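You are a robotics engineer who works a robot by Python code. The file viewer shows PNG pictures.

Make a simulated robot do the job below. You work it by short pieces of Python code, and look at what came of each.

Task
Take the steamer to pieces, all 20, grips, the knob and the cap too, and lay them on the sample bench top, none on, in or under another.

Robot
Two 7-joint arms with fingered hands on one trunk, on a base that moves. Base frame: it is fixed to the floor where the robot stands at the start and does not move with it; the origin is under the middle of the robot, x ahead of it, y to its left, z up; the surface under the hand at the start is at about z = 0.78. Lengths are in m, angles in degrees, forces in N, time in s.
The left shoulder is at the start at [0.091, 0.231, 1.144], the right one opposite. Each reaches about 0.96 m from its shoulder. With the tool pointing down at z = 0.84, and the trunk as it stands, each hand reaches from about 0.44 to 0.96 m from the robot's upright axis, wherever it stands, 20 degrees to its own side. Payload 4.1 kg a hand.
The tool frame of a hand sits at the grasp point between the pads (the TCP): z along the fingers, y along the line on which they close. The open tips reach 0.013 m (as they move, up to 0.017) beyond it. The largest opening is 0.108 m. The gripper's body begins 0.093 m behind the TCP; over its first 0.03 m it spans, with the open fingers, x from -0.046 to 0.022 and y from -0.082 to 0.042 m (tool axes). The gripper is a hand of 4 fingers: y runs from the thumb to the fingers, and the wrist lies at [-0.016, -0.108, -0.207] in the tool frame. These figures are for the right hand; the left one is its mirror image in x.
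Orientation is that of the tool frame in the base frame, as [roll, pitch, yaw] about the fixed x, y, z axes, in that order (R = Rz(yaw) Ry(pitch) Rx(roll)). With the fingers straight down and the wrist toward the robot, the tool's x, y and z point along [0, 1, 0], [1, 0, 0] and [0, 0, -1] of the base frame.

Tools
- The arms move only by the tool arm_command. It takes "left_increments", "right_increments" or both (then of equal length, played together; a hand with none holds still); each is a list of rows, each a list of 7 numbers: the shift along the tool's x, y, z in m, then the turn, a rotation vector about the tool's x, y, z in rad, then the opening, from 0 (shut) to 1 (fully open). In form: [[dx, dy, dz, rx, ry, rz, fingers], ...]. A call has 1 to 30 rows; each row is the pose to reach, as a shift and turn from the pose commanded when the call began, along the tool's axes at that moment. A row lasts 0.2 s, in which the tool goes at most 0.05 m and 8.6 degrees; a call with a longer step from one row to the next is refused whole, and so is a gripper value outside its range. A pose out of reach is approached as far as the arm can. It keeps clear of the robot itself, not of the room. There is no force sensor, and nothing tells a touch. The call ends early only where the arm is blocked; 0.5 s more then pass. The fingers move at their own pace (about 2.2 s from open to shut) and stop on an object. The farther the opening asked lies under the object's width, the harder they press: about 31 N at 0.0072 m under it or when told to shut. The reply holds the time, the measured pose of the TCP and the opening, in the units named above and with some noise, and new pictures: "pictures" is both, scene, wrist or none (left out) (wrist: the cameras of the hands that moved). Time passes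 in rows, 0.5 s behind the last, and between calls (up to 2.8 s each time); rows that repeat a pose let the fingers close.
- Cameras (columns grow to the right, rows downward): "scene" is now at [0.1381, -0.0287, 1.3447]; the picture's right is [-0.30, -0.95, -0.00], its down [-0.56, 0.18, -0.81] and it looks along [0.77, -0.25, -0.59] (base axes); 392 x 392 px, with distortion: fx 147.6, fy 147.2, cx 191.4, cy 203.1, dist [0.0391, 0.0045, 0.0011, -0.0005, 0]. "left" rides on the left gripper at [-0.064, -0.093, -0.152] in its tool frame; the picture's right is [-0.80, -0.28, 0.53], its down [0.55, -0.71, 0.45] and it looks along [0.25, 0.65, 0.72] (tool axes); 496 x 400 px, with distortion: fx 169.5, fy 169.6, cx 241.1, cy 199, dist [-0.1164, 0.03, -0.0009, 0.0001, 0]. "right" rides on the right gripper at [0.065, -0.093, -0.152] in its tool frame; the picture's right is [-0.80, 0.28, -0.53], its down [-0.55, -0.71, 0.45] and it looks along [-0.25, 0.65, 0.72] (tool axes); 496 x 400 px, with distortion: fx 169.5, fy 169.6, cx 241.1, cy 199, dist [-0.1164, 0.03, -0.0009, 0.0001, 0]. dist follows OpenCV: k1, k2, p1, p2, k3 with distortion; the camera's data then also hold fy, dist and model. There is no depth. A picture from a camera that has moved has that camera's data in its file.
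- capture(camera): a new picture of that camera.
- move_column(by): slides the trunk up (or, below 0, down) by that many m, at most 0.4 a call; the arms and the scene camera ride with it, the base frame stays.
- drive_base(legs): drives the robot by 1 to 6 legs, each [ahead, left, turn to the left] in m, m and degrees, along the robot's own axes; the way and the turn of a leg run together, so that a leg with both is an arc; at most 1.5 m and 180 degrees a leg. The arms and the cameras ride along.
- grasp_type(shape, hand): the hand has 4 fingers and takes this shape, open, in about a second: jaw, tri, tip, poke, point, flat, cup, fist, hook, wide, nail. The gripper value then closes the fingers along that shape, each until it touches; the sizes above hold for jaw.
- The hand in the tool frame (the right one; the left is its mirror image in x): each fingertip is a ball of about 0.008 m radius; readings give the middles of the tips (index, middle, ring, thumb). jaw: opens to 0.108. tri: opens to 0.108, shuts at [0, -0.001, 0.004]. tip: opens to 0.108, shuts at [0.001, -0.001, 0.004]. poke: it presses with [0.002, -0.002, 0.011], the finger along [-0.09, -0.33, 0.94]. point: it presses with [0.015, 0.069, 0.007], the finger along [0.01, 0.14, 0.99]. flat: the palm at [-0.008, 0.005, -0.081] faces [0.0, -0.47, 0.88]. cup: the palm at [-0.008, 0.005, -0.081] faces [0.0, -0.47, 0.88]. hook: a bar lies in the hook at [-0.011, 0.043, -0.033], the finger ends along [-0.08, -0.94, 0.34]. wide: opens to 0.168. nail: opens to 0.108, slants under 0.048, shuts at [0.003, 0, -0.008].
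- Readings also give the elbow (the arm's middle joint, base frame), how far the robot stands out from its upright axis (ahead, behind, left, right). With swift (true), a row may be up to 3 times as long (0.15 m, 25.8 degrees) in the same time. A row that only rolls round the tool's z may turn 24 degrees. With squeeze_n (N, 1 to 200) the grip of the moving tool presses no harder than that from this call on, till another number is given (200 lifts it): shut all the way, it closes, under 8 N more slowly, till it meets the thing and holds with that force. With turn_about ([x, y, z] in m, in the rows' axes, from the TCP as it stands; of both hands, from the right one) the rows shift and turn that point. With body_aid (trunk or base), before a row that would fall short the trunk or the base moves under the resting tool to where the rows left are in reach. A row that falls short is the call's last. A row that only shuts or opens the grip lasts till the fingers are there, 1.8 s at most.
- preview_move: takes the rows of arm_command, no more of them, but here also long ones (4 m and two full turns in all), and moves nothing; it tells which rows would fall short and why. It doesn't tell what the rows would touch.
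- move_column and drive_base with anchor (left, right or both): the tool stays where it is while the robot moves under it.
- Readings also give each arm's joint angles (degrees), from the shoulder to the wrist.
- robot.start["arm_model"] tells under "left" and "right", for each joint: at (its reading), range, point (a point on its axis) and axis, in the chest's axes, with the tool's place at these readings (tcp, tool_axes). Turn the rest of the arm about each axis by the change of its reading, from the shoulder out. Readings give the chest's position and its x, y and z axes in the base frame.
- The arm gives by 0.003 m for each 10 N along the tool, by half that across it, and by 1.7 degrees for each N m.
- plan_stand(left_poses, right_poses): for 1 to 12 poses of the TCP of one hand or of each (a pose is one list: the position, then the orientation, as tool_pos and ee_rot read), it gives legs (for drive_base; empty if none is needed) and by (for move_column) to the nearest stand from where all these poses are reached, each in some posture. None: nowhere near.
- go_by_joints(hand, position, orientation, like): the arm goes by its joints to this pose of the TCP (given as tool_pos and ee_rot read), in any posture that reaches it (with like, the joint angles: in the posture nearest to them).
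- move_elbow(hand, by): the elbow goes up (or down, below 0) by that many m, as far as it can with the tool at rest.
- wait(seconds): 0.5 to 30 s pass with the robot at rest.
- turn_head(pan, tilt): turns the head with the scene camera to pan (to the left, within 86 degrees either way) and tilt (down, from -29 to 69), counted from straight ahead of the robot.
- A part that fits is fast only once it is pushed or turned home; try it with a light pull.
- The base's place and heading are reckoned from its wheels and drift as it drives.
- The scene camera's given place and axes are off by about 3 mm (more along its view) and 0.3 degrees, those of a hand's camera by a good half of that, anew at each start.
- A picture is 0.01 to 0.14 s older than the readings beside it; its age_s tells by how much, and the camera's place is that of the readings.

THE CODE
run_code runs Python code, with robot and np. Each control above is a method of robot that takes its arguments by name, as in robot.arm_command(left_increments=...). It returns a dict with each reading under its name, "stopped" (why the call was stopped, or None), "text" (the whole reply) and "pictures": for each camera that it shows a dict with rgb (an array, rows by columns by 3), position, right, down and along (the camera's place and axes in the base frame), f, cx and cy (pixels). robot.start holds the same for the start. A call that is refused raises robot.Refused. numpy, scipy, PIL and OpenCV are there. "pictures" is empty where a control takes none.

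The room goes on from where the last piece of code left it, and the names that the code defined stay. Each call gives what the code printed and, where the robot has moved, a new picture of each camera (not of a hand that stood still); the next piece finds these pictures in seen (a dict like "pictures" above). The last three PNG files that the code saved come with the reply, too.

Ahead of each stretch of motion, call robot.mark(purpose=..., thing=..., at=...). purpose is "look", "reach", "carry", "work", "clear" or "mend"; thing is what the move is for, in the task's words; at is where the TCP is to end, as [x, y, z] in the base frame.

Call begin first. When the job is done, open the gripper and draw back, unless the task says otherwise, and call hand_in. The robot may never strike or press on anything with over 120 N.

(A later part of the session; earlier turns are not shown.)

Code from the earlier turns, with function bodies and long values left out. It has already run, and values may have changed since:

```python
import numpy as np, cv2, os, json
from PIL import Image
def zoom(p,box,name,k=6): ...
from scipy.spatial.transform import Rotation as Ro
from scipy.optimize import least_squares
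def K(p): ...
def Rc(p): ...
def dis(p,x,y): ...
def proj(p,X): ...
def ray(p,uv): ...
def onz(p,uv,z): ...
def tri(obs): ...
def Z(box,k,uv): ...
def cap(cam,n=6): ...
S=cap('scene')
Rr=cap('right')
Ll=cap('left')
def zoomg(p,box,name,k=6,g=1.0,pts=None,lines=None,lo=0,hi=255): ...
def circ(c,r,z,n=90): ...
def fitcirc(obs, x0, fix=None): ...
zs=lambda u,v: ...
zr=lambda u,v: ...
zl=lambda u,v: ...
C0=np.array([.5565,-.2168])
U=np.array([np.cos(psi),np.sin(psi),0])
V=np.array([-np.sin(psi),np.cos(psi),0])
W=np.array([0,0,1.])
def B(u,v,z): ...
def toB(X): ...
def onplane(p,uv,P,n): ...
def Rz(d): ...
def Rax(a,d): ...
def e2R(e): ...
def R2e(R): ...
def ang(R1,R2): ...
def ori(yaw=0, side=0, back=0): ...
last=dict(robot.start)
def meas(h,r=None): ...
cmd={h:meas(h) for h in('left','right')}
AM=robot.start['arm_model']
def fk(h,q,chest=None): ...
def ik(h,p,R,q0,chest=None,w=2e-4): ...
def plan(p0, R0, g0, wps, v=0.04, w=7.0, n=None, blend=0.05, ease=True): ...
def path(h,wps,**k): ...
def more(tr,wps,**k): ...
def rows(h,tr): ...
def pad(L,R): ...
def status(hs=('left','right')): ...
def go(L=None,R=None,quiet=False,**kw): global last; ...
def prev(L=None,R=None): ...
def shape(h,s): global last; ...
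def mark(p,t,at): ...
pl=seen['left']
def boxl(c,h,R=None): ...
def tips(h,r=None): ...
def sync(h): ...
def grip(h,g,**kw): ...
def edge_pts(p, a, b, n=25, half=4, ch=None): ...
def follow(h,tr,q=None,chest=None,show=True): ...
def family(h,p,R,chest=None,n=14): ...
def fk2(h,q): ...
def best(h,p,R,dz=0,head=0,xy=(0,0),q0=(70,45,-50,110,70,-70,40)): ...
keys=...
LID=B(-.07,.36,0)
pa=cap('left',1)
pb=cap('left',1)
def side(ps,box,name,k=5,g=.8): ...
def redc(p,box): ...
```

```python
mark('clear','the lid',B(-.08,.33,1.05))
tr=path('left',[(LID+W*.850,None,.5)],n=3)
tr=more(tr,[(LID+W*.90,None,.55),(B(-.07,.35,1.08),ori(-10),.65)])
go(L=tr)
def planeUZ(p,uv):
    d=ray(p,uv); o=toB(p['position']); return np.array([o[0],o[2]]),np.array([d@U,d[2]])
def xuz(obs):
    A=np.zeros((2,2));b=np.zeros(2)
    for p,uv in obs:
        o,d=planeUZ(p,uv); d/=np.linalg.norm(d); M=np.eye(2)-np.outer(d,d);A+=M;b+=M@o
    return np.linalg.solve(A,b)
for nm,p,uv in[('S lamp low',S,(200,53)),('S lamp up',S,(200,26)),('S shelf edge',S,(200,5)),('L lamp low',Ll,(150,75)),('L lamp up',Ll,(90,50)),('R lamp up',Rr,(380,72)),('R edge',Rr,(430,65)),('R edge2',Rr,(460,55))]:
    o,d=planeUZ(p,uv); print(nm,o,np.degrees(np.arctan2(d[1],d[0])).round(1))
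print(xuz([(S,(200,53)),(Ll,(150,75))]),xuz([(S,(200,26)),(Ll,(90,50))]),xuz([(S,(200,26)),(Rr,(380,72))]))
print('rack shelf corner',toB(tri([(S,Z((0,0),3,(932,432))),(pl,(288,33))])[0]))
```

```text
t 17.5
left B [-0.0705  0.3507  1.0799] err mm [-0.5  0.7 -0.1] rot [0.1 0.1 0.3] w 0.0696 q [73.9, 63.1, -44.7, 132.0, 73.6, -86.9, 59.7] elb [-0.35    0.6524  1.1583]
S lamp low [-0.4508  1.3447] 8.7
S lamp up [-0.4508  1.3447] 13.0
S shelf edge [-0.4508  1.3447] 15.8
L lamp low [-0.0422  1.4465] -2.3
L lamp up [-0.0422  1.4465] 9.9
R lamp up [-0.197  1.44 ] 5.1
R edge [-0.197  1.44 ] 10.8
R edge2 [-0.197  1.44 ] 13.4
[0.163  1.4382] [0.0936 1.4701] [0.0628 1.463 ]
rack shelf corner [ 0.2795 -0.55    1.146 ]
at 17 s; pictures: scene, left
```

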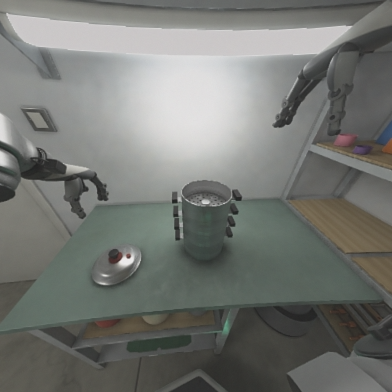

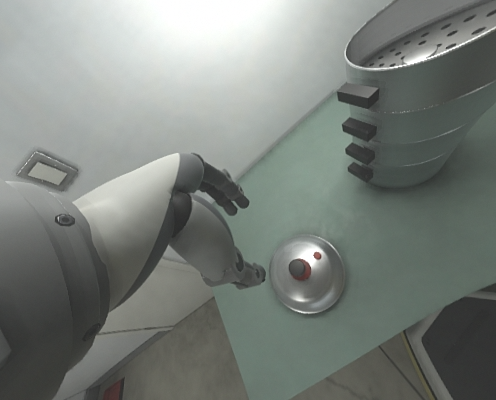

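```python
keys=[('right','plate',B(0,0,1.04),ori(20)),('right','plateup',B(0,0,1.13),ori(20)),('right','rim',B(0,-.106,1.055),ori(90)),('right','grip',B(0,-.14,1.055),ori(0)),('right','griplow',B(0,-.14,.86),ori(0)),
('right','gripplace',B(-.19,-.3,.79),ori(20)),('right','gripplace2',B(-.17,-.1,.79),ori(40)),('right','plateplace',B(.2,-.13,.81),ori(0)),('right','plateplace2',B(.16,-.34,.81),ori(-10)),('right','plateplace3',B(-.02,-.43,.81),ori(-10)),('right','lidhold',B(-.07,.31,.83),ori(15,-40)),
('left','grip',B(0,.14,1.055),ori(0)),('left','rim',B(0,.088,1.065),ori(-90)),('left','tier',B(.13,.3,.85),ori(0)),('left','tier2',B(.13,.52,.85),ori(0)),('left','tier3',B(.14,.13,.85),ori(-20)),('left','gripplace',B(-.17,.1,.79),ori(-20)),('left','lid',B(-.07,.36,.84),ori(-30))]
for dz,head,xy in((0,-13.5,B(-.615,.12,0)[:2]),(.08,-13.5,B(-.615,.12,0)[:2])):
    print('dz',dz,'head',head,xy)
    for h,nm,p,R in keys:
        q,e,m,el=best(h,p,R,dz,head,xy); print('  ',h,nm,q.round(0),'e',round(e,2),'m',round(m),el.round(2))
print(last['text'])
```

```text
dz 0 head -13.5 [-0.0135  0.0435]
   right plate [ 90.  65. -73. 125.  70. -69.  66.] e 0.0 m 19 [-0.24 -0.36  1.22]
   right plateup [101.  66. -73. 120.  83. -71.  61.] e 0.0 m 24 [-0.26 -0.35  1.28]
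   right rim [ 77.  68. -50.  98. 122. -80. -40.] e 0.0 m 35 [-0.26 -0.39  1.18]
   right grip [ 85.  80. -70. 127.  70. -74.  72.] e 0.0 m 17 [-0.32 -0.43  1.23]
   right griplow [ 56.  71. -68. 126.  41. -69.  78.] e 0.0 m 18 [-0.31 -0.43  1.09]
   right gripplace [ 15. 106. -62. 133.  11. -18.  75.] e 0.0 m 11 [-0.52 -0.49  1.2 ]
   right gripplace2 [ 59.  83. -98. 142.  17. -39.  66.] e 0.0 m 2 [-0.37 -0.47  1.13]
   right plateplace [ 63.  46. -66.  78.  48. -58.  54.] e 0.0 m 57 [-0.21 -0.31  1.03]
   right plateplace2 [ 53.  62. -59.  79.  54. -53.  47.] e 0.0 m 62 [-0.28 -0.4   1.05]
   right plateplace3 [ 18.  83. -33. 107.  51. -49.  50.] e 0.0 m 37 [-0.46 -0.49  1.07]
   right lidhold [ 49.  19. -65. 110.  24. -59.  92.] e 0.0 m 34 [-0.23 -0.17  0.89]
   left grip [107.  49. -87. 119.  71. -78.  97.] e 0.0 m 25 [-0.2   0.49  1.29]
   left rim [ 89.  41. -57.  95. 108. -71. -16.] e 0.0 m 44 [-0.16  0.48  1.18]
   left tier [ 65.  49. -69.  99.  44. -69.  69.] e 0.0 m 45 [-0.21  0.57  1.05]
   left tier2 [ 55.  67. -60.  93.  56. -55.  46.] e 0.0 m 51 [-0.3   0.66  1.07]
   left tier3 [ 74.  33. -74.  88.  49. -61.  57.] e 0.0 m 54 [-0.16  0.46  1.06]
   left gripplace [ 68.  35. -95. 137.  23. -89. 101.] e 0.0 m 7 [-0.18  0.48  1.02]
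   left lid [ 43.  75. -58. 134.  47. -56.  47.] e 0.0 m 10 [-0.36  0.7   1.07]
dz 0.08 head -13.5 [-0.0135  0.0435]
   right plate [ 79.  62. -74. 127.  57. -68.  69.] e 0.0 m 17 [-0.24 -0.37  1.24]
   right plateup [ 93.  66. -76. 125.  71. -67.  66.] e 0.0 m 19 [-0.25 -0.36  1.32]
   right rim [ 68.  66. -49. 101. 116. -75. -42.] e 0.0 m 40 [-0.27 -0.4   1.21]
   right grip [ 74.  77. -70. 129.  58. -72.  76.] e 0.0 m 15 [-0.31 -0.43  1.26]
   right griplow [ 46.  65. -67. 121.  31. -66.  77.] e 0.0 m 23 [-0.32 -0.42  1.11]
   right gripplace [ 13.  95. -66. 124.  -1. -19.  80.] e 0.0 m 20 [-0.5  -0.5   1.21]
   right gripplace2 [ 43.  75. -90. 133.  10. -38.  64.] e 0.0 m 11 [-0.38 -0.46  1.14]
   right plateplace [ 55.  39. -60.  70.  40. -54.  50.] e 0.0 m 61 [-0.22 -0.28  1.05]
   right plateplace2 [ 46.  54. -54.  72.  47. -49.  45.] e 0.0 m 66 [-0.29 -0.38  1.07]
   right plateplace3 [ 17.  77. -41. 101.  42. -42.  53.] e 0.0 m 43 [-0.45 -0.48  1.11]
   right lidhold [ 41.  16. -66. 102.  19. -52.  87.] e 0.0 m 39 [-0.27 -0.17  0.93]
   left grip [ 99.  46. -91. 121.  60. -77. 103.] e 0.0 m 23 [-0.18  0.49  1.32]
   left rim [ 82.  40. -60.  99. 101. -66. -17.] e 0.0 m 45 [-0.16  0.48  1.22]
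   left tier [ 58.  45. -69.  93.  36. -64.  69.] e 0.0 m 51 [-0.22  0.55  1.08]
   left tier2 [ 48.  61. -58.  88.  49. -50.  46.] e 0.0 m 56 [-0.3   0.65  1.1 ]
   left tier3 [ 65.  28. -71.  82.  41. -59.  55.] e 0.0 m 51 [-0.18  0.44  1.07]
   left gripplace [ 39.  28. -80. 126.   6. -90.  76.] e 0.0 m 18 [-0.29  0.48  0.93]
   left lid [ 39.  71. -65. 128.  35. -49.  50.] e 0.0 m 16 [-0.36  0.69  1.11]
t: 17.5
left_tool_pos: [0.5698, 0.1407, 1.0799]
left_ee_rot: [-179.9, -0.1, 66.8]
left_width: 0.0696
left_shape: tri
left_fingertips: [[-0.0089, 0.0419, 0.004], [0.0089, 0.0425, 0.004], [0.0279, -0.0073, -0.0599], [0.0053, -0.0429, 0.0024]]
left_joint angles: [73.9, 63.1, -44.7, 132.0, 73.6, -86.9, 59.7]
left_elbow: [0.3685, 0.4993, 1.1583]
right_tool_pos: [0.4235, -0.3709, 1.2887]
right_ee_rot: [-179.9, -0.1, 90.0]
right_width: 0.1078
right_shape: jaw
right_fingertips: [[0.0093, 0.0617, 0.0043], [-0.01, 0.063, 0.0038], [-0.0278, 0.0616, 0.0001], [-0.0065, -0.0612, 0.0015]]
right_joint angles: [12.6, 120.7, 27.8, 99.2, -64.5, 85.9, -154.7]
right_elbow: [0.0783, -0.5608, 1.3337]
left joints allow a turn about the tool's z of: [220.0, -160.0]
trunk travel left (down, up): [-0.625, 0.315]
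robot x, y, heading: [0.0014, -0.0033, -0.0]
stands out: [0.646, 0.289, 0.575, 0.642]
chest position: [0.0032, -0.0009, 1.1221]
chest axes: [[1.0, 0.0, -0.003], [0.0, 1.0, 0.0007], [0.003, -0.0007, 1.0]]
head pan, tilt: [-17.6, 35.6]
at 17 s; pictures: none, as the robot has not moved
```

```python
mark('reach','the top plate',B(0,0,1.04))
last=robot.drive_base(legs=[[-0.018,0.045,-13.5]]); print(last['text'])
sync('left');sync('right')
xy=np.array(last['robot x, y, heading'][:2]); hd=last['robot x, y, heading'][2]; print(toB([*xy,0]))
q1,e,m,el=best('right',B(-.12,-.12,1.16),ori(20),0,hd,xy); print(q1,e,m,el)
q0=np.array(last['right_joint angles'])
for t in np.linspace(0,1,9):
    p,R,pts=fk('right',q0+(q1-q0)*t); print(toB(p).round(2),toB(pts[3]).round(2),toB(pts[6]).round(2))
```

```text
t: 19.1
left_tool_pos: [0.5728, 0.0462, 1.0791]
left_ee_rot: [-180.0, -0.2, 52.9]
left_width: 0.0702
left_shape: tri
left_fingertips: [[-0.0092, 0.0427, 0.0031], [0.0089, 0.0425, 0.004], [0.0279, -0.0073, -0.0599], [0.0053, -0.0429, 0.0024]]
left_joint angles: [73.9, 63.2, -44.7, 132.0, 73.6, -86.9, 59.7]
left_elbow: [0.4646, 0.4405, 1.1598]
right_tool_pos: [0.3095, -0.4136, 1.2889]
right_ee_rot: [-179.9, -0.2, 76.2]
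right_width: 0.1078
right_shape: jaw
right_fingertips: [[0.0093, 0.0617, 0.0043], [-0.01, 0.063, 0.0038], [-0.0278, 0.0616, 0.0001], [-0.0065, -0.0612, 0.0015]]
right_joint angles: [12.7, 120.6, 27.8, 99.3, -64.5, 85.9, -154.7]
right_elbow: [-0.0682, -0.5146, 1.3341]
trunk travel left (down, up): [-0.629, 0.311]
robot x, y, heading: [-0.0106, 0.0491, -13.9]
stands out: [0.645, 0.289, 0.575, 0.642]
chest position: [-0.0094, 0.0456, 1.1212]
chest axes: [[0.9708, -0.2399, -0.0026], [0.2399, 0.9708, 0.0004], [0.0024, -0.001, 1.0]]
head pan, tilt: [-17.6, 35.6]
[-0.6135  0.1262  0.    ]
[ 93.6749  91.9085 -55.719  136.7489  97.7753 -74.2585  52.2973] 0.0006457911136081239 7.251125698789849 [-0.402  -0.4456  1.2718]
[-0.2  -0.25  1.29] [-0.54 -0.44  1.33] [-0.27 -0.26  1.45]
[-0.2  -0.14  1.35] [-0.54 -0.45  1.31] [-0.29 -0.25  1.46]
[-0.21 -0.08  1.45] [-0.54 -0.46  1.29] [-0.29 -0.24  1.47]
[-0.2  -0.1   1.55] [-0.52 -0.47  1.27] [-0.29 -0.25  1.48]
[-0.14 -0.16  1.58] [-0.5  -0.47  1.26] [-0.26 -0.26  1.48]
[-0.07 -0.2   1.52] [-0.48 -0.47  1.25] [-0.23 -0.25  1.47]
[-0.02 -0.19  1.41] [-0.45 -0.47  1.25] [-0.2  -0.24  1.43]
[-0.04 -0.15  1.27] [-0.43 -0.46  1.26] [-0.18 -0.2   1.38]
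[-0.12 -0.12  1.16] [-0.4  -0.45  1.28] [-0.19 -0.16  1.33]
at 19 s; pictures: scene, right, left
```

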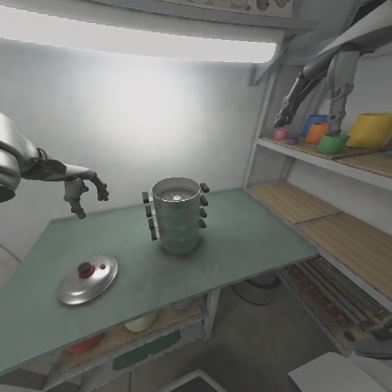

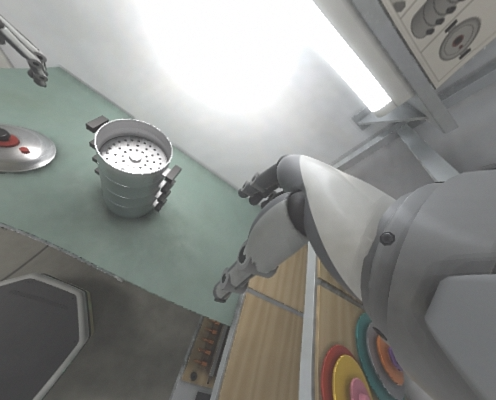

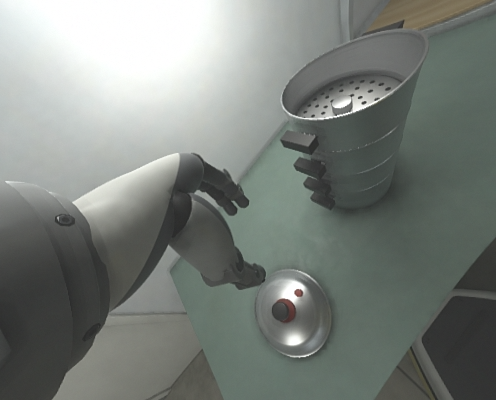

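```python
S1,R1,L1=seen['scene'],seen['right'],seen['left']
zoomg(R1,(376,0,496,110),'b.png',8,.8)
mark('look','the sheet on the shelf',cmd['right'][0])
last=robot.turn_head(pan=-12,tilt=-8)
S2=last['pictures']['scene']
zoomg(S2,(96,60,326,220),'a.png',6,.8)
```

```text
at 21 s; pictures: scene, b.png, a.png
```

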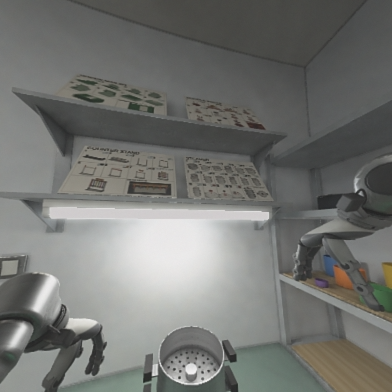

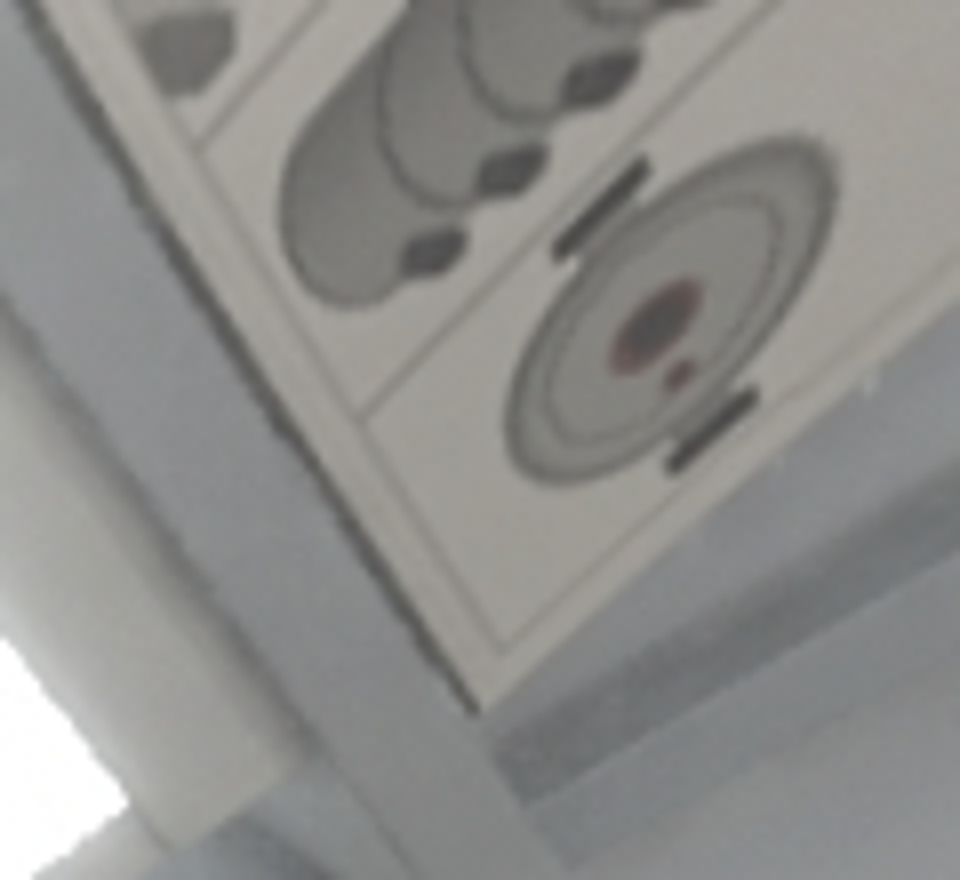

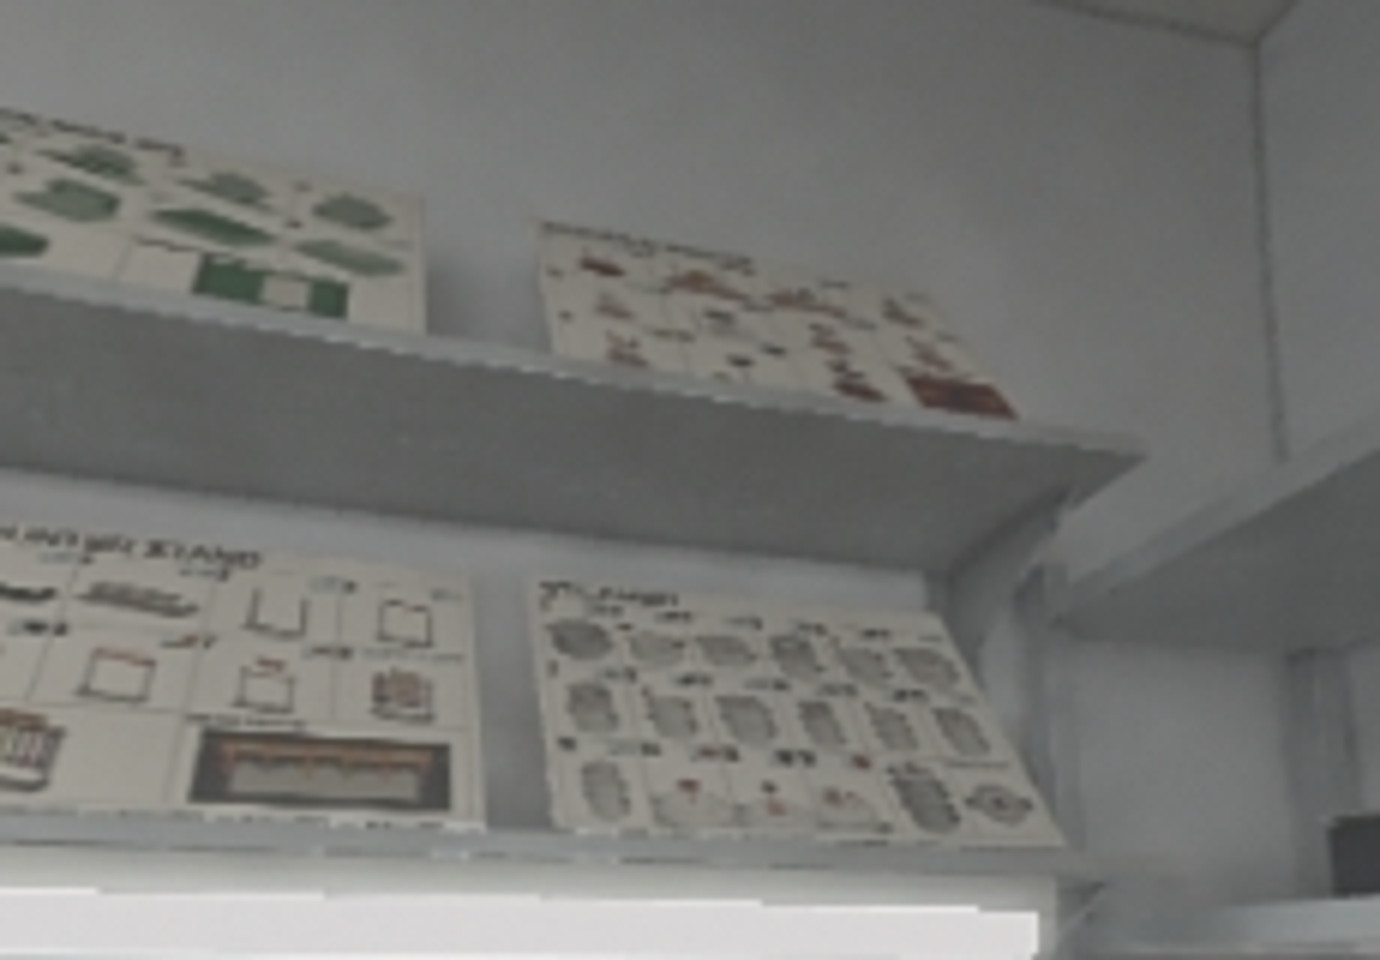

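```python
zs2=lambda u,v:Z((96,60),6,(u,v))
X,res=tri([(S2,zs2(1066,847)),(R1,Z((376,0),8,(480,712)))]); print('BR',toB(X),res)
for uv in[(557,830),(530,578),(928,612)]:
    print(uv,[toB(onplane(S2,zs2(*uv),B(u,0,0),U)).round(3) for u in(.1,.15,.2,.25)])
print('upper shelf edge',[toB(onplane(S2,zs2(800,400),B(u,0,0),U)).round(3) for u in(.05,.1)])
print('shelf edge',xuz([(S2,zs2(800,865)),(R1,Z((376,0),8,(330,760)))]))
CAM={'right':(np.array([.065,-.093,-.152]),np.array([[-.8,.28,-.53],[-.55,-.71,.45],[-.25,.65,.72]])),'left':(np.array([-.064,-.093,-.152]),np.array([[-.8,-.28,.53],[.55,-.71,.45],[.25,.65,.72]]))}
def vcam(h,p,R):
    o,A=CAM[h]; d=dict(R1); d['position']=p+R@o; d['right'],d['down'],d['along']=[R@a for a in A]; return d
corn=[B(.12,-.09,1.5),B(.12,-.49,1.5),B(.2,-.49,1.76),B(.2,-.09,1.76)]
for yaw,back,p in[(0,45,B(-.03,-.33,1.52)),(-15,55,B(-.02,-.33,1.56)),(-15,65,B(-.02,-.33,1.58)),(-30,65,B(-.02,-.37,1.58))]:
    R=ori(yaw,0,back); c=vcam('right',p,R); q,e,m,el=best('right',p,R,0,hd,xy)
    print(yaw,back,toB(c['position']).round(2),proj(c,np.array(corn)).round(0).tolist(),q.round(0),round(e,2),el.round(2))
```

```text
BR [ 0.1314 -0.4296  1.5234] [array([-0.1,  0.7]), array([ 3.2, -1.8])]
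(557, 830) [array([ 0.1  , -0.009,  1.52 ]), array([ 0.15 , -0.019,  1.529]), array([ 0.2  , -0.029,  1.538]), array([ 0.25 , -0.039,  1.546])]
(530, 578) [array([0.1  , 0.01 , 1.697]), array([0.15 , 0.002, 1.721]), array([ 0.2  , -0.006,  1.745]), array([ 0.25 , -0.014,  1.769])]
(928, 612) [array([ 0.1  , -0.297,  1.7  ]), array([ 0.15 , -0.332,  1.724]), array([ 0.2  , -0.367,  1.748]), array([ 0.25 , -0.402,  1.773])]
upper shelf edge [array([ 0.05 , -0.171,  1.821]), array([ 0.1  , -0.197,  1.859])]
shelf edge [-2.5771  1.1145]
0 45 [-0.2  -0.26  1.56] [[108.0, 139.0], [280.0, 250.0], [325.0, 157.0], [196.0, 46.0]] [ 93.  85. -24.  95.  69. -79.  31.] 0.0 [-0.37 -0.43  1.28]
-15 55 [-0.17 -0.22  1.57] [[18.0, 148.0], [246.0, 263.0], [281.0, 169.0], [151.0, 41.0]] [ 94.  77. -25.  97.  44. -85.  38.] 0.0 [-0.32 -0.4   1.28]
-15 65 [-0.17 -0.22  1.56] [[-27.0, 166.0], [236.0, 286.0], [265.0, 188.0], [139.0, 71.0]] [ 92.  81. -28. 101.  38. -73.  44.] 0.0 [-0.35 -0.42  1.27]
-30 65 [-0.14 -0.23  1.56] [[-6279.0, -1375.0], [202.0, 268.0], [237.0, 167.0], [60.0, -52.0]] [ 93.  77. -30.  97.  24. -82.  43.] 0.0 [-0.32 -0.41  1.27]
at 21 s; pictures: none, as the robot has not moved
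```

```python
for p,R in[(B(-.10,-.26,1.53),ori(-5,0,55)),(B(-.05,-.26,1.56),ori(-5,0,55))]:
    q1,e,m,el=best('right',p,R,0,hd,xy); print(q1.round(0),e,m,el)
    a=cmd['right'][0]
    for t in np.linspace(0,1,9):
        pp,RR,pts=fk('right',q0+(q1-q0)*t); s=np.clip((pp-a)@(p-a)/((p-a)@(p-a)),0,1)
        print(toB(pp).round(2),toB(pts[3]).round(2),toB(pts[6]).round(2),np.linalg.norm(pp-a-s*(p-a)).round(2))
    c=vcam('right',p,R); print(proj(c,np.array([B(.13,-.015,1.523),B(.13,-.43,1.523),B(.27,-.43,1.785),B(.27,-.015,1.785)])).round(0))
```

```text
[ 91.  88. -22. 116.  59. -83.  50.] 0.0037129028120585343 28.191058691501624 [-0.3919 -0.4398  1.2765]
[-0.2  -0.25  1.29] [-0.54 -0.44  1.33] [-0.27 -0.26  1.45] 0.0
[-0.19 -0.15  1.38] [-0.54 -0.45  1.31] [-0.29 -0.25  1.48] 0.11
[-0.22 -0.1   1.51] [-0.53 -0.46  1.29] [-0.32 -0.26  1.51] 0.18
[-0.25 -0.14  1.63] [-0.52 -0.47  1.27] [-0.33 -0.27  1.54] 0.22
[-0.26 -0.22  1.71] [-0.5  -0.47  1.26] [-0.34 -0.29  1.56] 0.24
[-0.22 -0.3   1.72] [-0.47 -0.47  1.25] [-0.33 -0.31  1.58] 0.23
[-0.16 -0.34  1.68] [-0.44 -0.47  1.25] [-0.31 -0.31  1.58] 0.18
[-0.11 -0.31  1.61] [-0.42 -0.46  1.26] [-0.29 -0.3   1.57] 0.1
[-0.1  -0.26  1.53] [-0.39 -0.44  1.28] [-0.28 -0.26  1.57] 0.0
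[[106. 146.]
 [258. 242.]
 [279. 168.]
 [181.  86.]]
[ 97.  79. -25. 105.  54. -84.  43.] 0.003767622155487977 31.123528366145123 [-0.3389 -0.4083  1.2882]
[-0.2  -0.25  1.29] [-0.54 -0.44  1.33] [-0.27 -0.26  1.45] 0.0
[-0.19 -0.16  1.38] [-0.54 -0.45  1.3 ] [-0.29 -0.27  1.48] 0.1
[-0.21 -0.13  1.52] [-0.53 -0.47  1.28] [-0.31 -0.28  1.51] 0.18
[-0.24 -0.18  1.65] [-0.5  -0.47  1.25] [-0.32 -0.3   1.54] 0.22
[-0.24 -0.27  1.72] [-0.47 -0.48  1.24] [-0.32 -0.33  1.57] 0.25
[-0.2  -0.36  1.73] [-0.44 -0.47  1.24] [-0.3  -0.34  1.58] 0.24
[-0.13 -0.38  1.69] [-0.4  -0.46  1.24] [-0.27 -0.34  1.59] 0.19
[-0.07 -0.34  1.62] [-0.37 -0.44  1.26] [-0.24 -0.31  1.59] 0.1
[-0.05 -0.26  1.56] [-0.34 -0.41  1.29] [-0.23 -0.26  1.6 ] 0.0
[[ 85. 154.]
 [261. 259.]
 [282. 174.]
 [174.  85.]]
at 21 s; pictures: none, as the robot has not moved
```

```python
p,R=B(-.10,-.26,1.53),ori(-5,0,55)
mark('look','the sheet on the shelf',p)
try:
    last=robot.go_by_joints(hand='right',position=p.tolist(),orientation=R2e(R).tolist(),like=[91,88,-22,116,59,-83,50]); print(last['text'])
    sync('right')
    R2=cap('right',1); zoomg(R2,(90,70,300,260),'a.png',6,.8)
except robot.Refused as e: print('refused',e)
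```

```text
t: 25.4
left_tool_pos: [0.5731, 0.0462, 1.0788]
left_ee_rot: [-180.0, -0.2, 52.9]
left_width: 0.0702
left_shape: tri
left_fingertips: [[-0.0092, 0.0427, 0.0031], [0.0089, 0.0425, 0.004], [0.0279, -0.0073, -0.0599], [0.0053, -0.0429, 0.0024]]
left_joint angles: [74.0, 63.2, -44.6, 132.0, 73.7, -86.9, 59.7]
left_elbow: [0.4662, 0.4429, 1.1589]
right_tool_pos: [0.3975, -0.4463, 1.5309]
right_ee_rot: [124.9, -0.1, 71.5]
right_width: 0.1078
right_shape: jaw
right_fingertips: [[0.0093, 0.0617, 0.0043], [-0.01, 0.063, 0.0038], [-0.0278, 0.0616, 0.0001], [-0.0065, -0.0612, 0.0015]]
right_joint angles: [91.2, 87.6, -20.4, 117.0, 59.0, -85.1, 50.1]
right_elbow: [0.075, -0.5574, 1.2794]
trunk travel left (down, up): [-0.629, 0.311]
robot x, y, heading: [-0.0106, 0.0491, -13.9]
stands out: [0.646, 0.289, 0.575, 0.644]
chest position: [-0.0089, 0.0448, 1.1203]
chest axes: [[0.9709, -0.2396, -0.0032], [0.2396, 0.9709, 0.0006], [0.003, -0.0013, 1.0]]
head pan, tilt: [-11.9, -8.0]
at 25 s; pictures: scene, right, a.png
```

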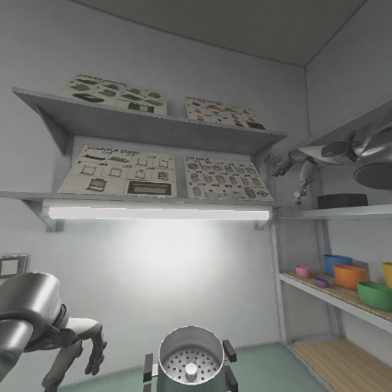

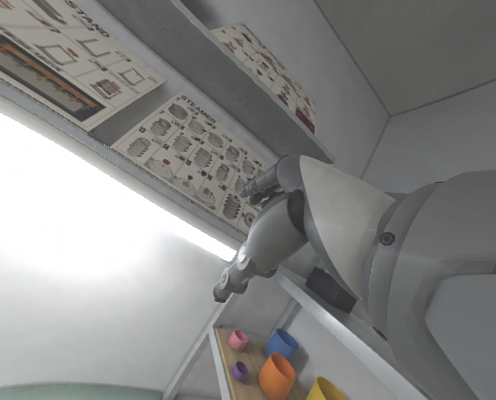

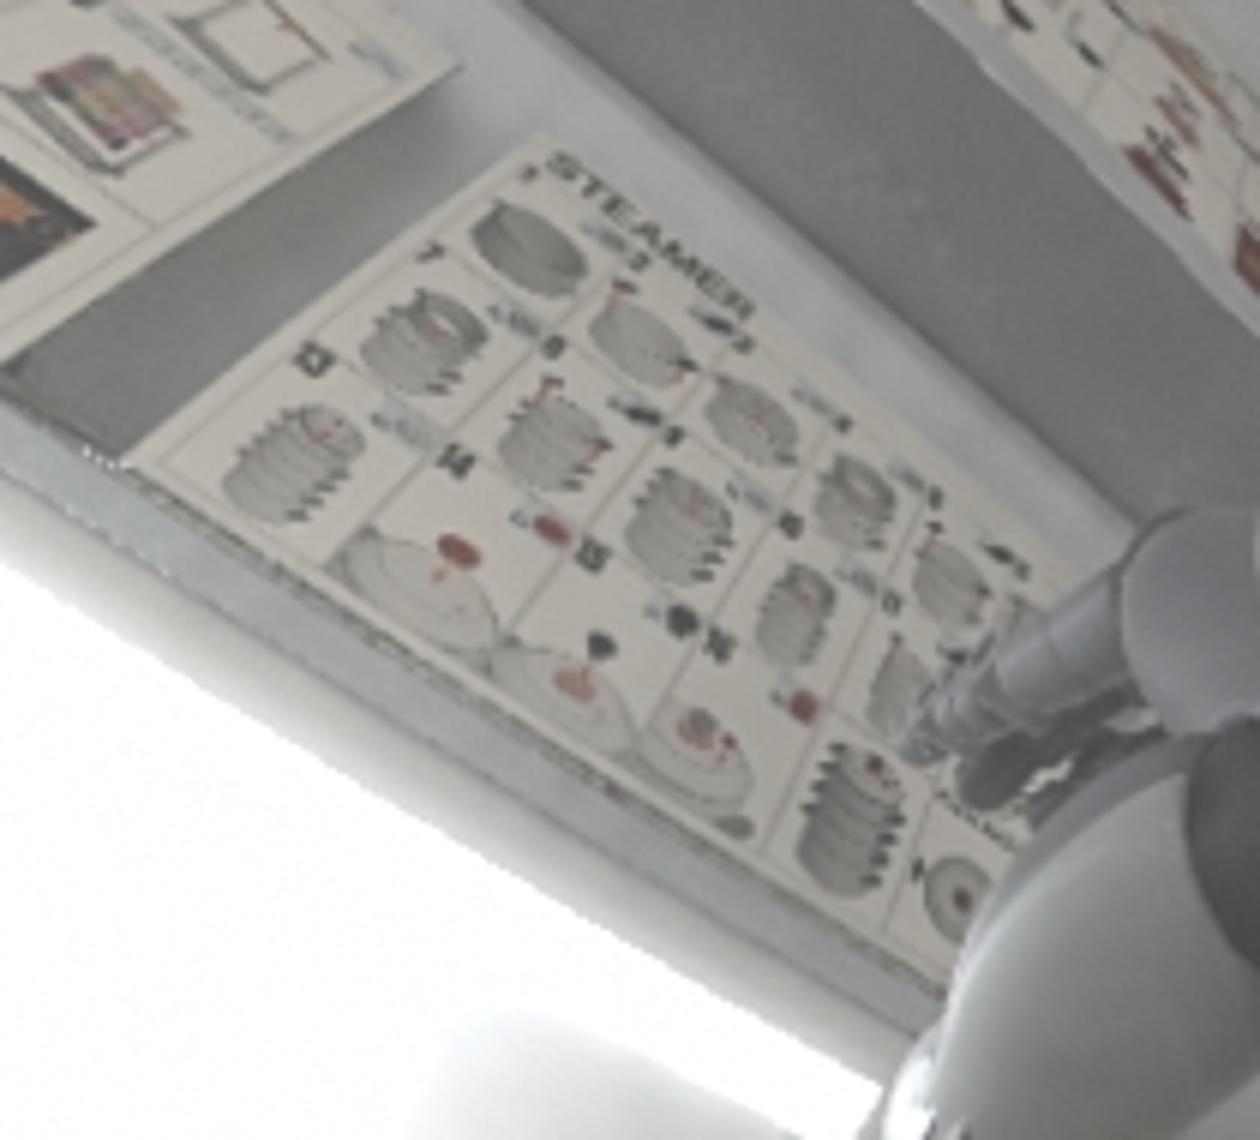

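```python
zr2=lambda u,v:Z((90,70),6,(u,v))
BL=tri([(S2,zs2(557,830)),(R2,zr2(125,462))]); TL=tri([(S2,zs2(530,578)),(R2,zr2(543,132))]); print(toB(BL[0]),BL[1],toB(TL[0]),TL[1])
def rect(p,O,ax,ay,box,ppm,name,lo=60,hi=200):
    xs=np.arange(box[0],box[2],1/ppm); ys=np.arange(box[1],box[3],1/ppm)
    X=O+xs[None,:,None]*ax+ys[:,None,None]*ay; uv=proj(p,X).astype(np.float32)
    im=cv2.remap(p['rgb'],uv[...,0],uv[...,1],cv2.INTER_LANCZOS4).astype(float)
    im=np.clip((im-lo)/(hi-lo),0,1)*255; Image.fromarray(im.astype(np.uint8)).save(name)
ay=BL[0]-TL[0]; ay-=V*(ay@V); print(np.linalg.norm(ay)); ay/=np.linalg.norm(ay)
rect(R2,TL[0],-V,ay,(0,0,.42,.31),3300,'a.png')
rect(R2,TL[0],-V,ay,(0,0.01,.21,.2),6000,'b.png')
```

```text
[ 0.1429 -0.0178  1.5272] [array([0., 0.]), array([ 0. , -0.1])] [ 0.2811 -0.0195  1.7807] [array([0. , 0.6]), array([ 0.5, -1. ])]
0.2886501131582083
at 25 s; pictures: a.png, b.png
```

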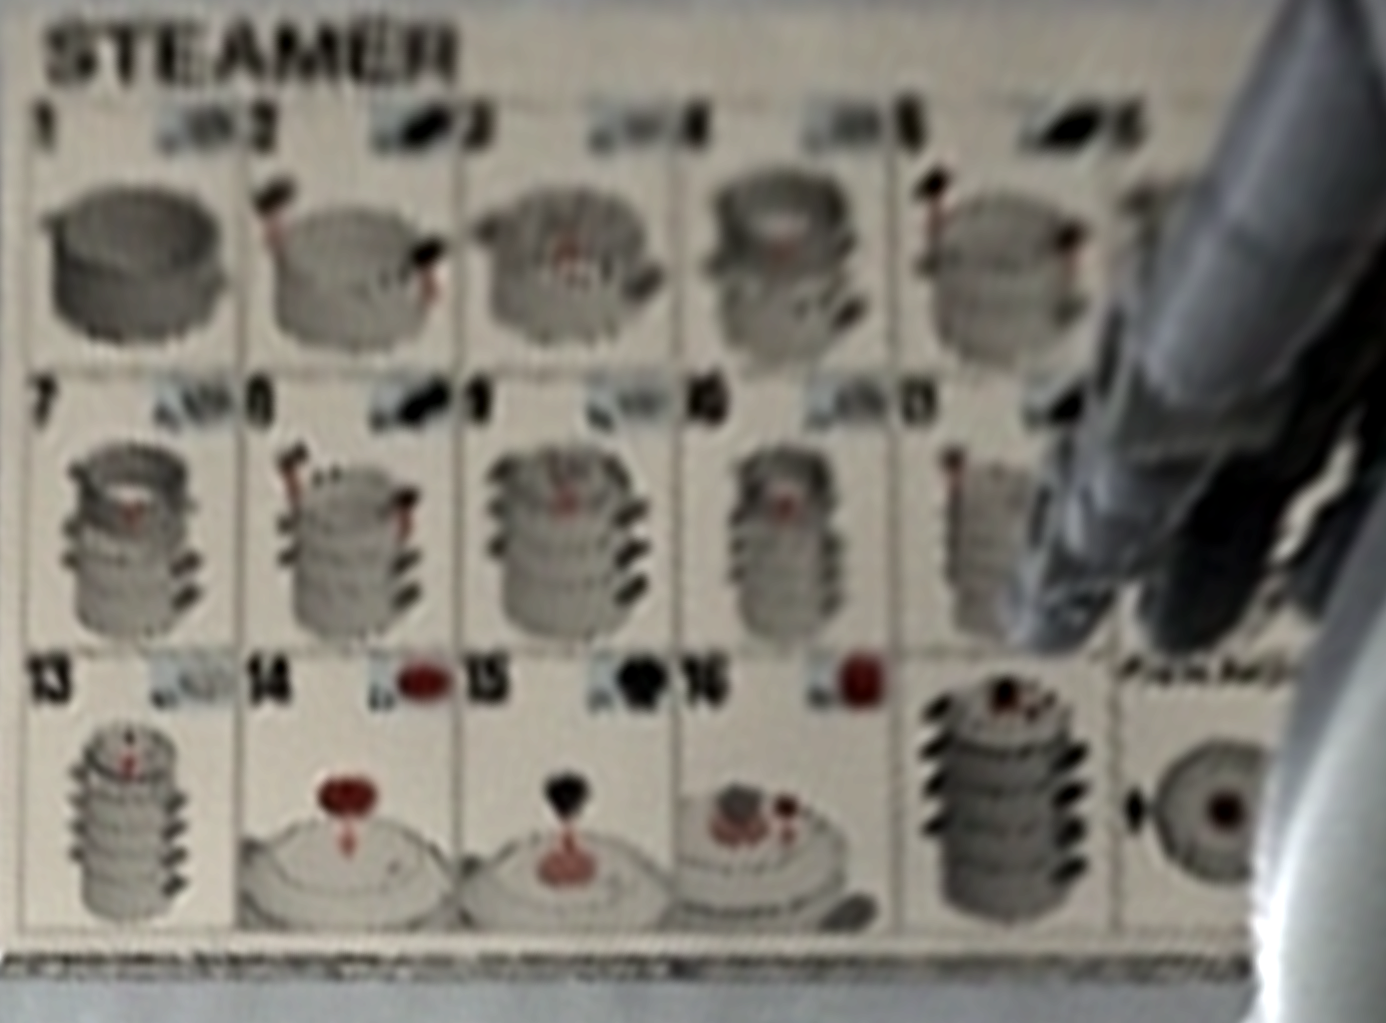

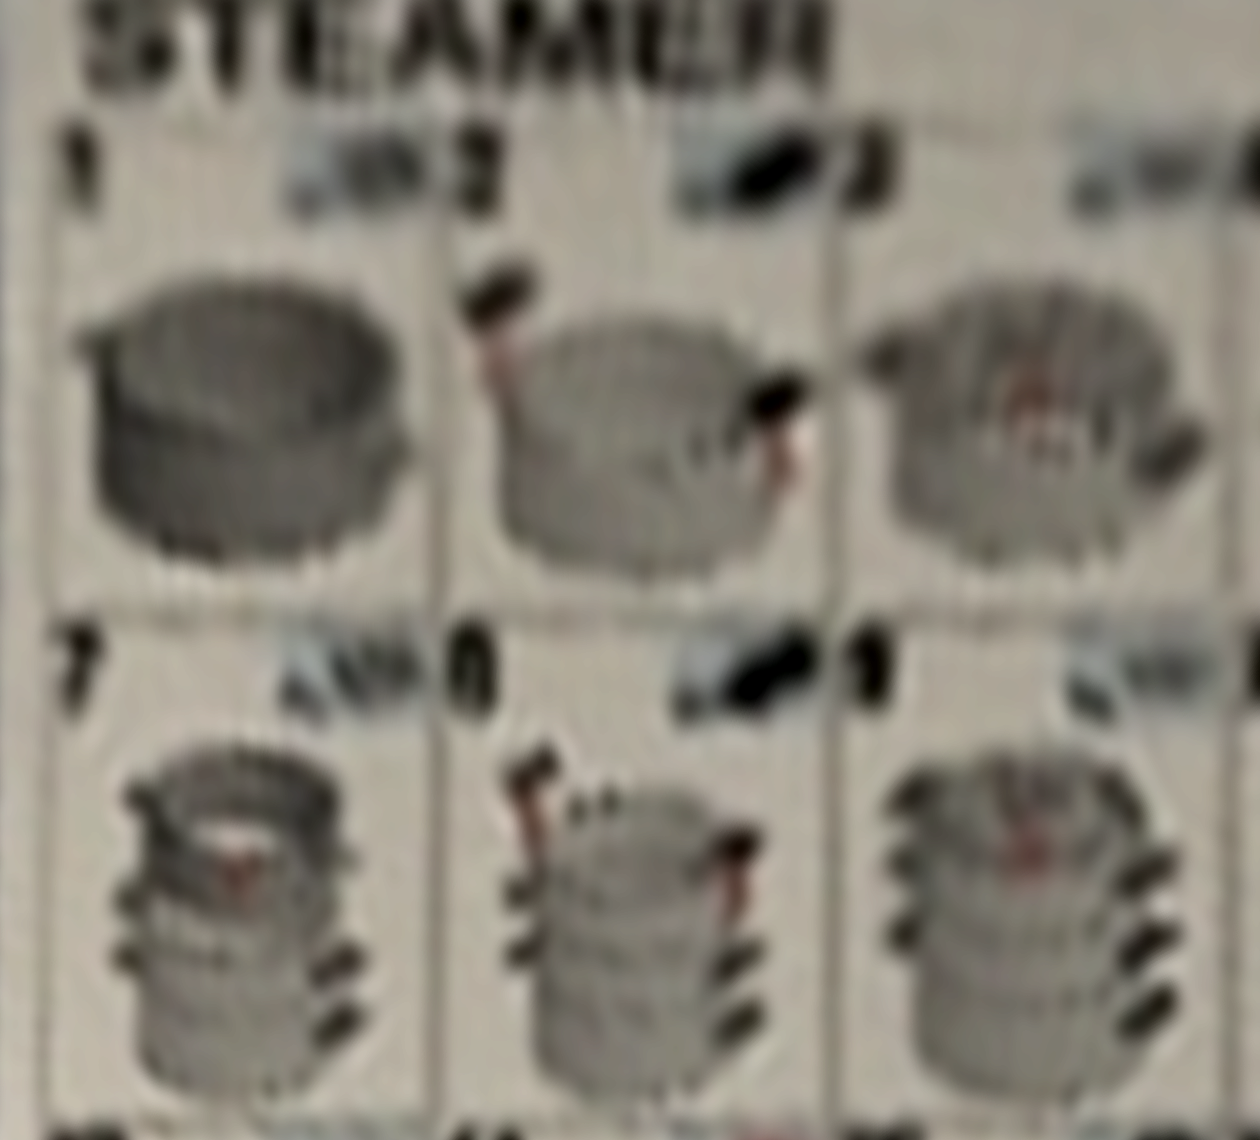

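```python
def model(z=1.073,post=True):
    ls=[circ(B(0,0,0),.089,z)]+boxl(B(0,.115,z-.02),np.array([.025,.009,.008]))+boxl(B(0,-.115,z-.02),np.array([.025,.009,.008]))
    return ls
zoomg(S1,(135,165,220,260),'a.png',11,.8,lines=model())
zoomg(R1,(80,105,190,225),'b.png',9,1.3,lines=model())
zoomg(L1,(270,10,440,180),'c.png',6,.8,lines=model())
```

```text
at 25 s; pictures: a.png, b.png, c.png
```

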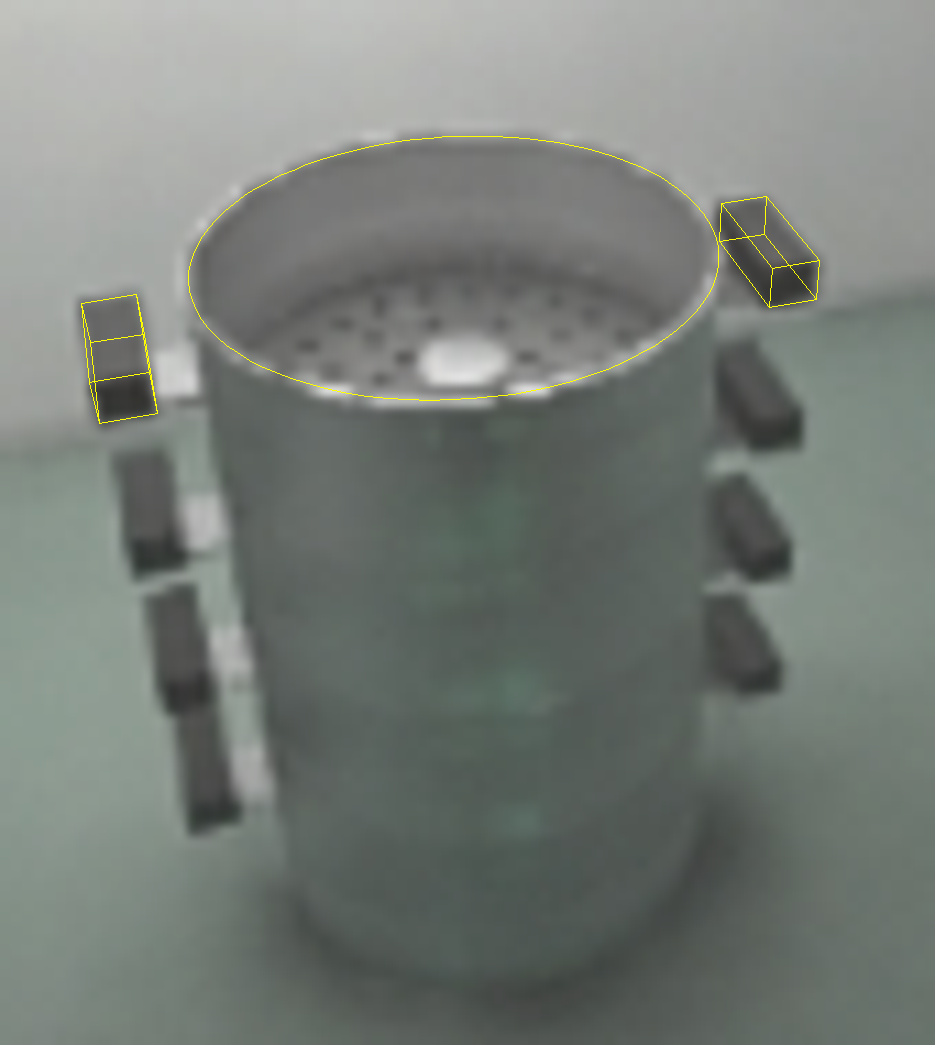

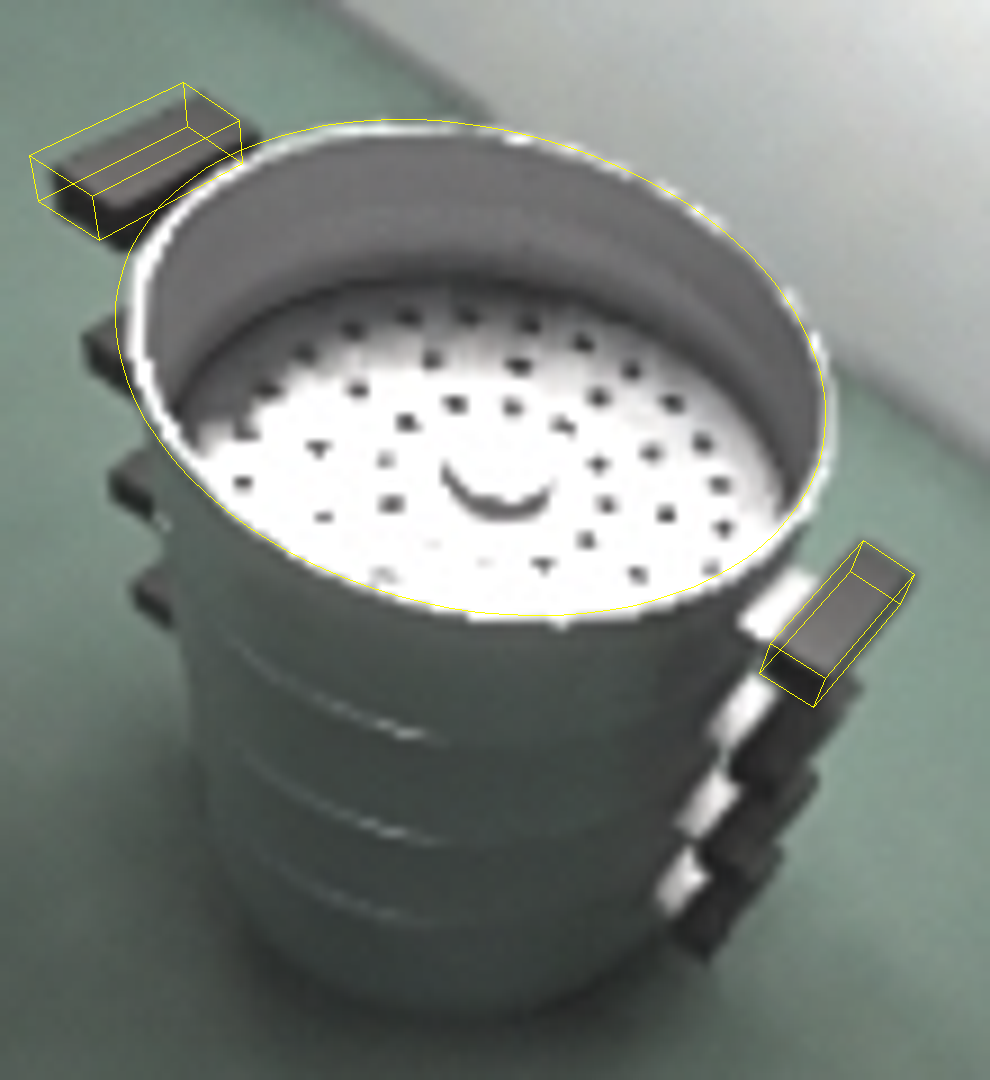

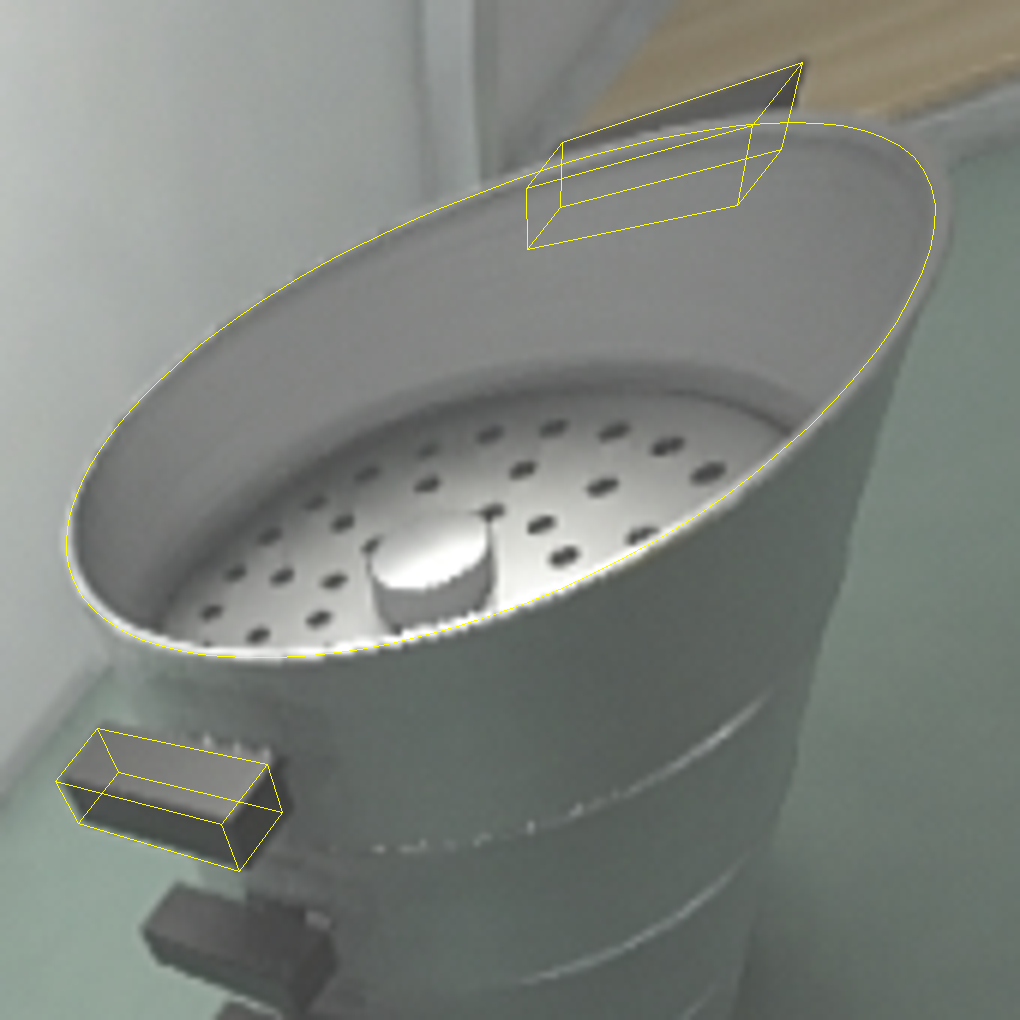

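```python
zs=lambda u,v:Z((135,165),11,(u,v)); zr=lambda u,v:Z((80,105),9,(u,v)); zl=lambda u,v:Z((270,10),6,(u,v))
X,res=tri([(S1,zs(463,361)),(L1,zl(432,551))]); print('post top',toB(X),res)
print(fitcirc([(S1,zs(*q)) for q in[(418,363),(508,360),(463,337),(463,387)]]+[(L1,zl(*q)) for q in[(371,570),(400,590),(450,578),(492,535),(470,514)]],[*C0,.015,1.04]))
hl=[(211,612),(235,573),(270,535),(315,503),(367,473),(428,450),(489,435),(553,428),(614,431),(667,446),(708,474)]
hr=[(243,483),(245,432),(268,390),(305,353),(352,329),(408,317),(467,316),(530,324),(583,343),(632,370),(674,403),(703,443),(720,485),(724,528),(711,570)]
x,res=fitcirc([(L1,zl(*q)) for q in hl]+[(R1,zr(*q)) for q in hr],[*C0,.07,1.02]); print(x,res)
x,res=fitcirc([(L1,zl(*q)) for q in hl],[*C0,.07,1.02],{0:C0[0],1:C0[1]}); print(x,res)
x,res=fitcirc([(L1,zl(*q)) for q in[(165,610),(250,520),(400,430),(550,392),(700,397),(785,430)]],[*C0,.07,1.02],{0:C0[0],1:C0[1]}); print('plate edge',x,res)
def oncyl(p,uv,r):
    d=ray(p,uv); o=p['position']-B(0,0,0); a=d[:2]@d[:2]; b=2*o[:2]@d[:2]; c=o[:2]@o[:2]-r*r
    return toB(p['position']+d*(-b-np.sqrt(b*b-4*a*c))/(2*a))
for q in[(440,845),(600,803),(720,738),(600,962),(700,908)]: print(oncyl(L1,zl(*q),.089))
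for q in[(400,733),(390,832),(390,915)]: print(oncyl(R1,zr(*q),.089))
for q in[(440,580),(440,615)]: print('post side',oncyl(L1,zl(*q),.0145))
```

```text
post top [-0.0023  0.0011  1.0296] [array([ 0., -0.]), array([0., 0.])]
(array([ 0.5554, -0.2159,  0.0156,  1.0291]), array([ 0.7,  0.1,  0. ,  1.1, -0.2, -0.2, -1.2, -0.3, -0.1]))
[ 0.5569 -0.219   0.0673  1.0151] [ 0.2  0.   0.5 -0.3  0.4 -0.1 -0.3 -0.3 -0.   0.1  0.6 -0.3  0.1 -0.4  0.2  0.4 -0.  -0.4  0.2 -0.2 -0.3  0.3 -0.1 -0.1  0.1 -0.2]
[ 0.5565 -0.2168  0.0675  1.0162] [-0.4 -0.4  0.3 -0.4  0.4  0.  -0.1 -0.1  0.1  0.2  0.4]
plate edge [ 0.5565 -0.2168  0.0862  1.0144] [ 0.  -2.3  0.9  0.8 -0.   0.6]
[-0.0436  0.0776  1.0082]
[-0.0709  0.0539  1.0069]
[-0.0849  0.0266  1.0045]
[-0.0718  0.0526  0.9394]
[-0.0856  0.0243  0.9364]
[-0.0823 -0.034   1.0065]
[-0.0832 -0.0316  0.9443]
[-0.0832 -0.0315  0.8821]
post side [-0.0096  0.0108  1.0288]
post side [-0.0087  0.0116  1.0177]
at 25 s; pictures: none, as the robot has not moved
```

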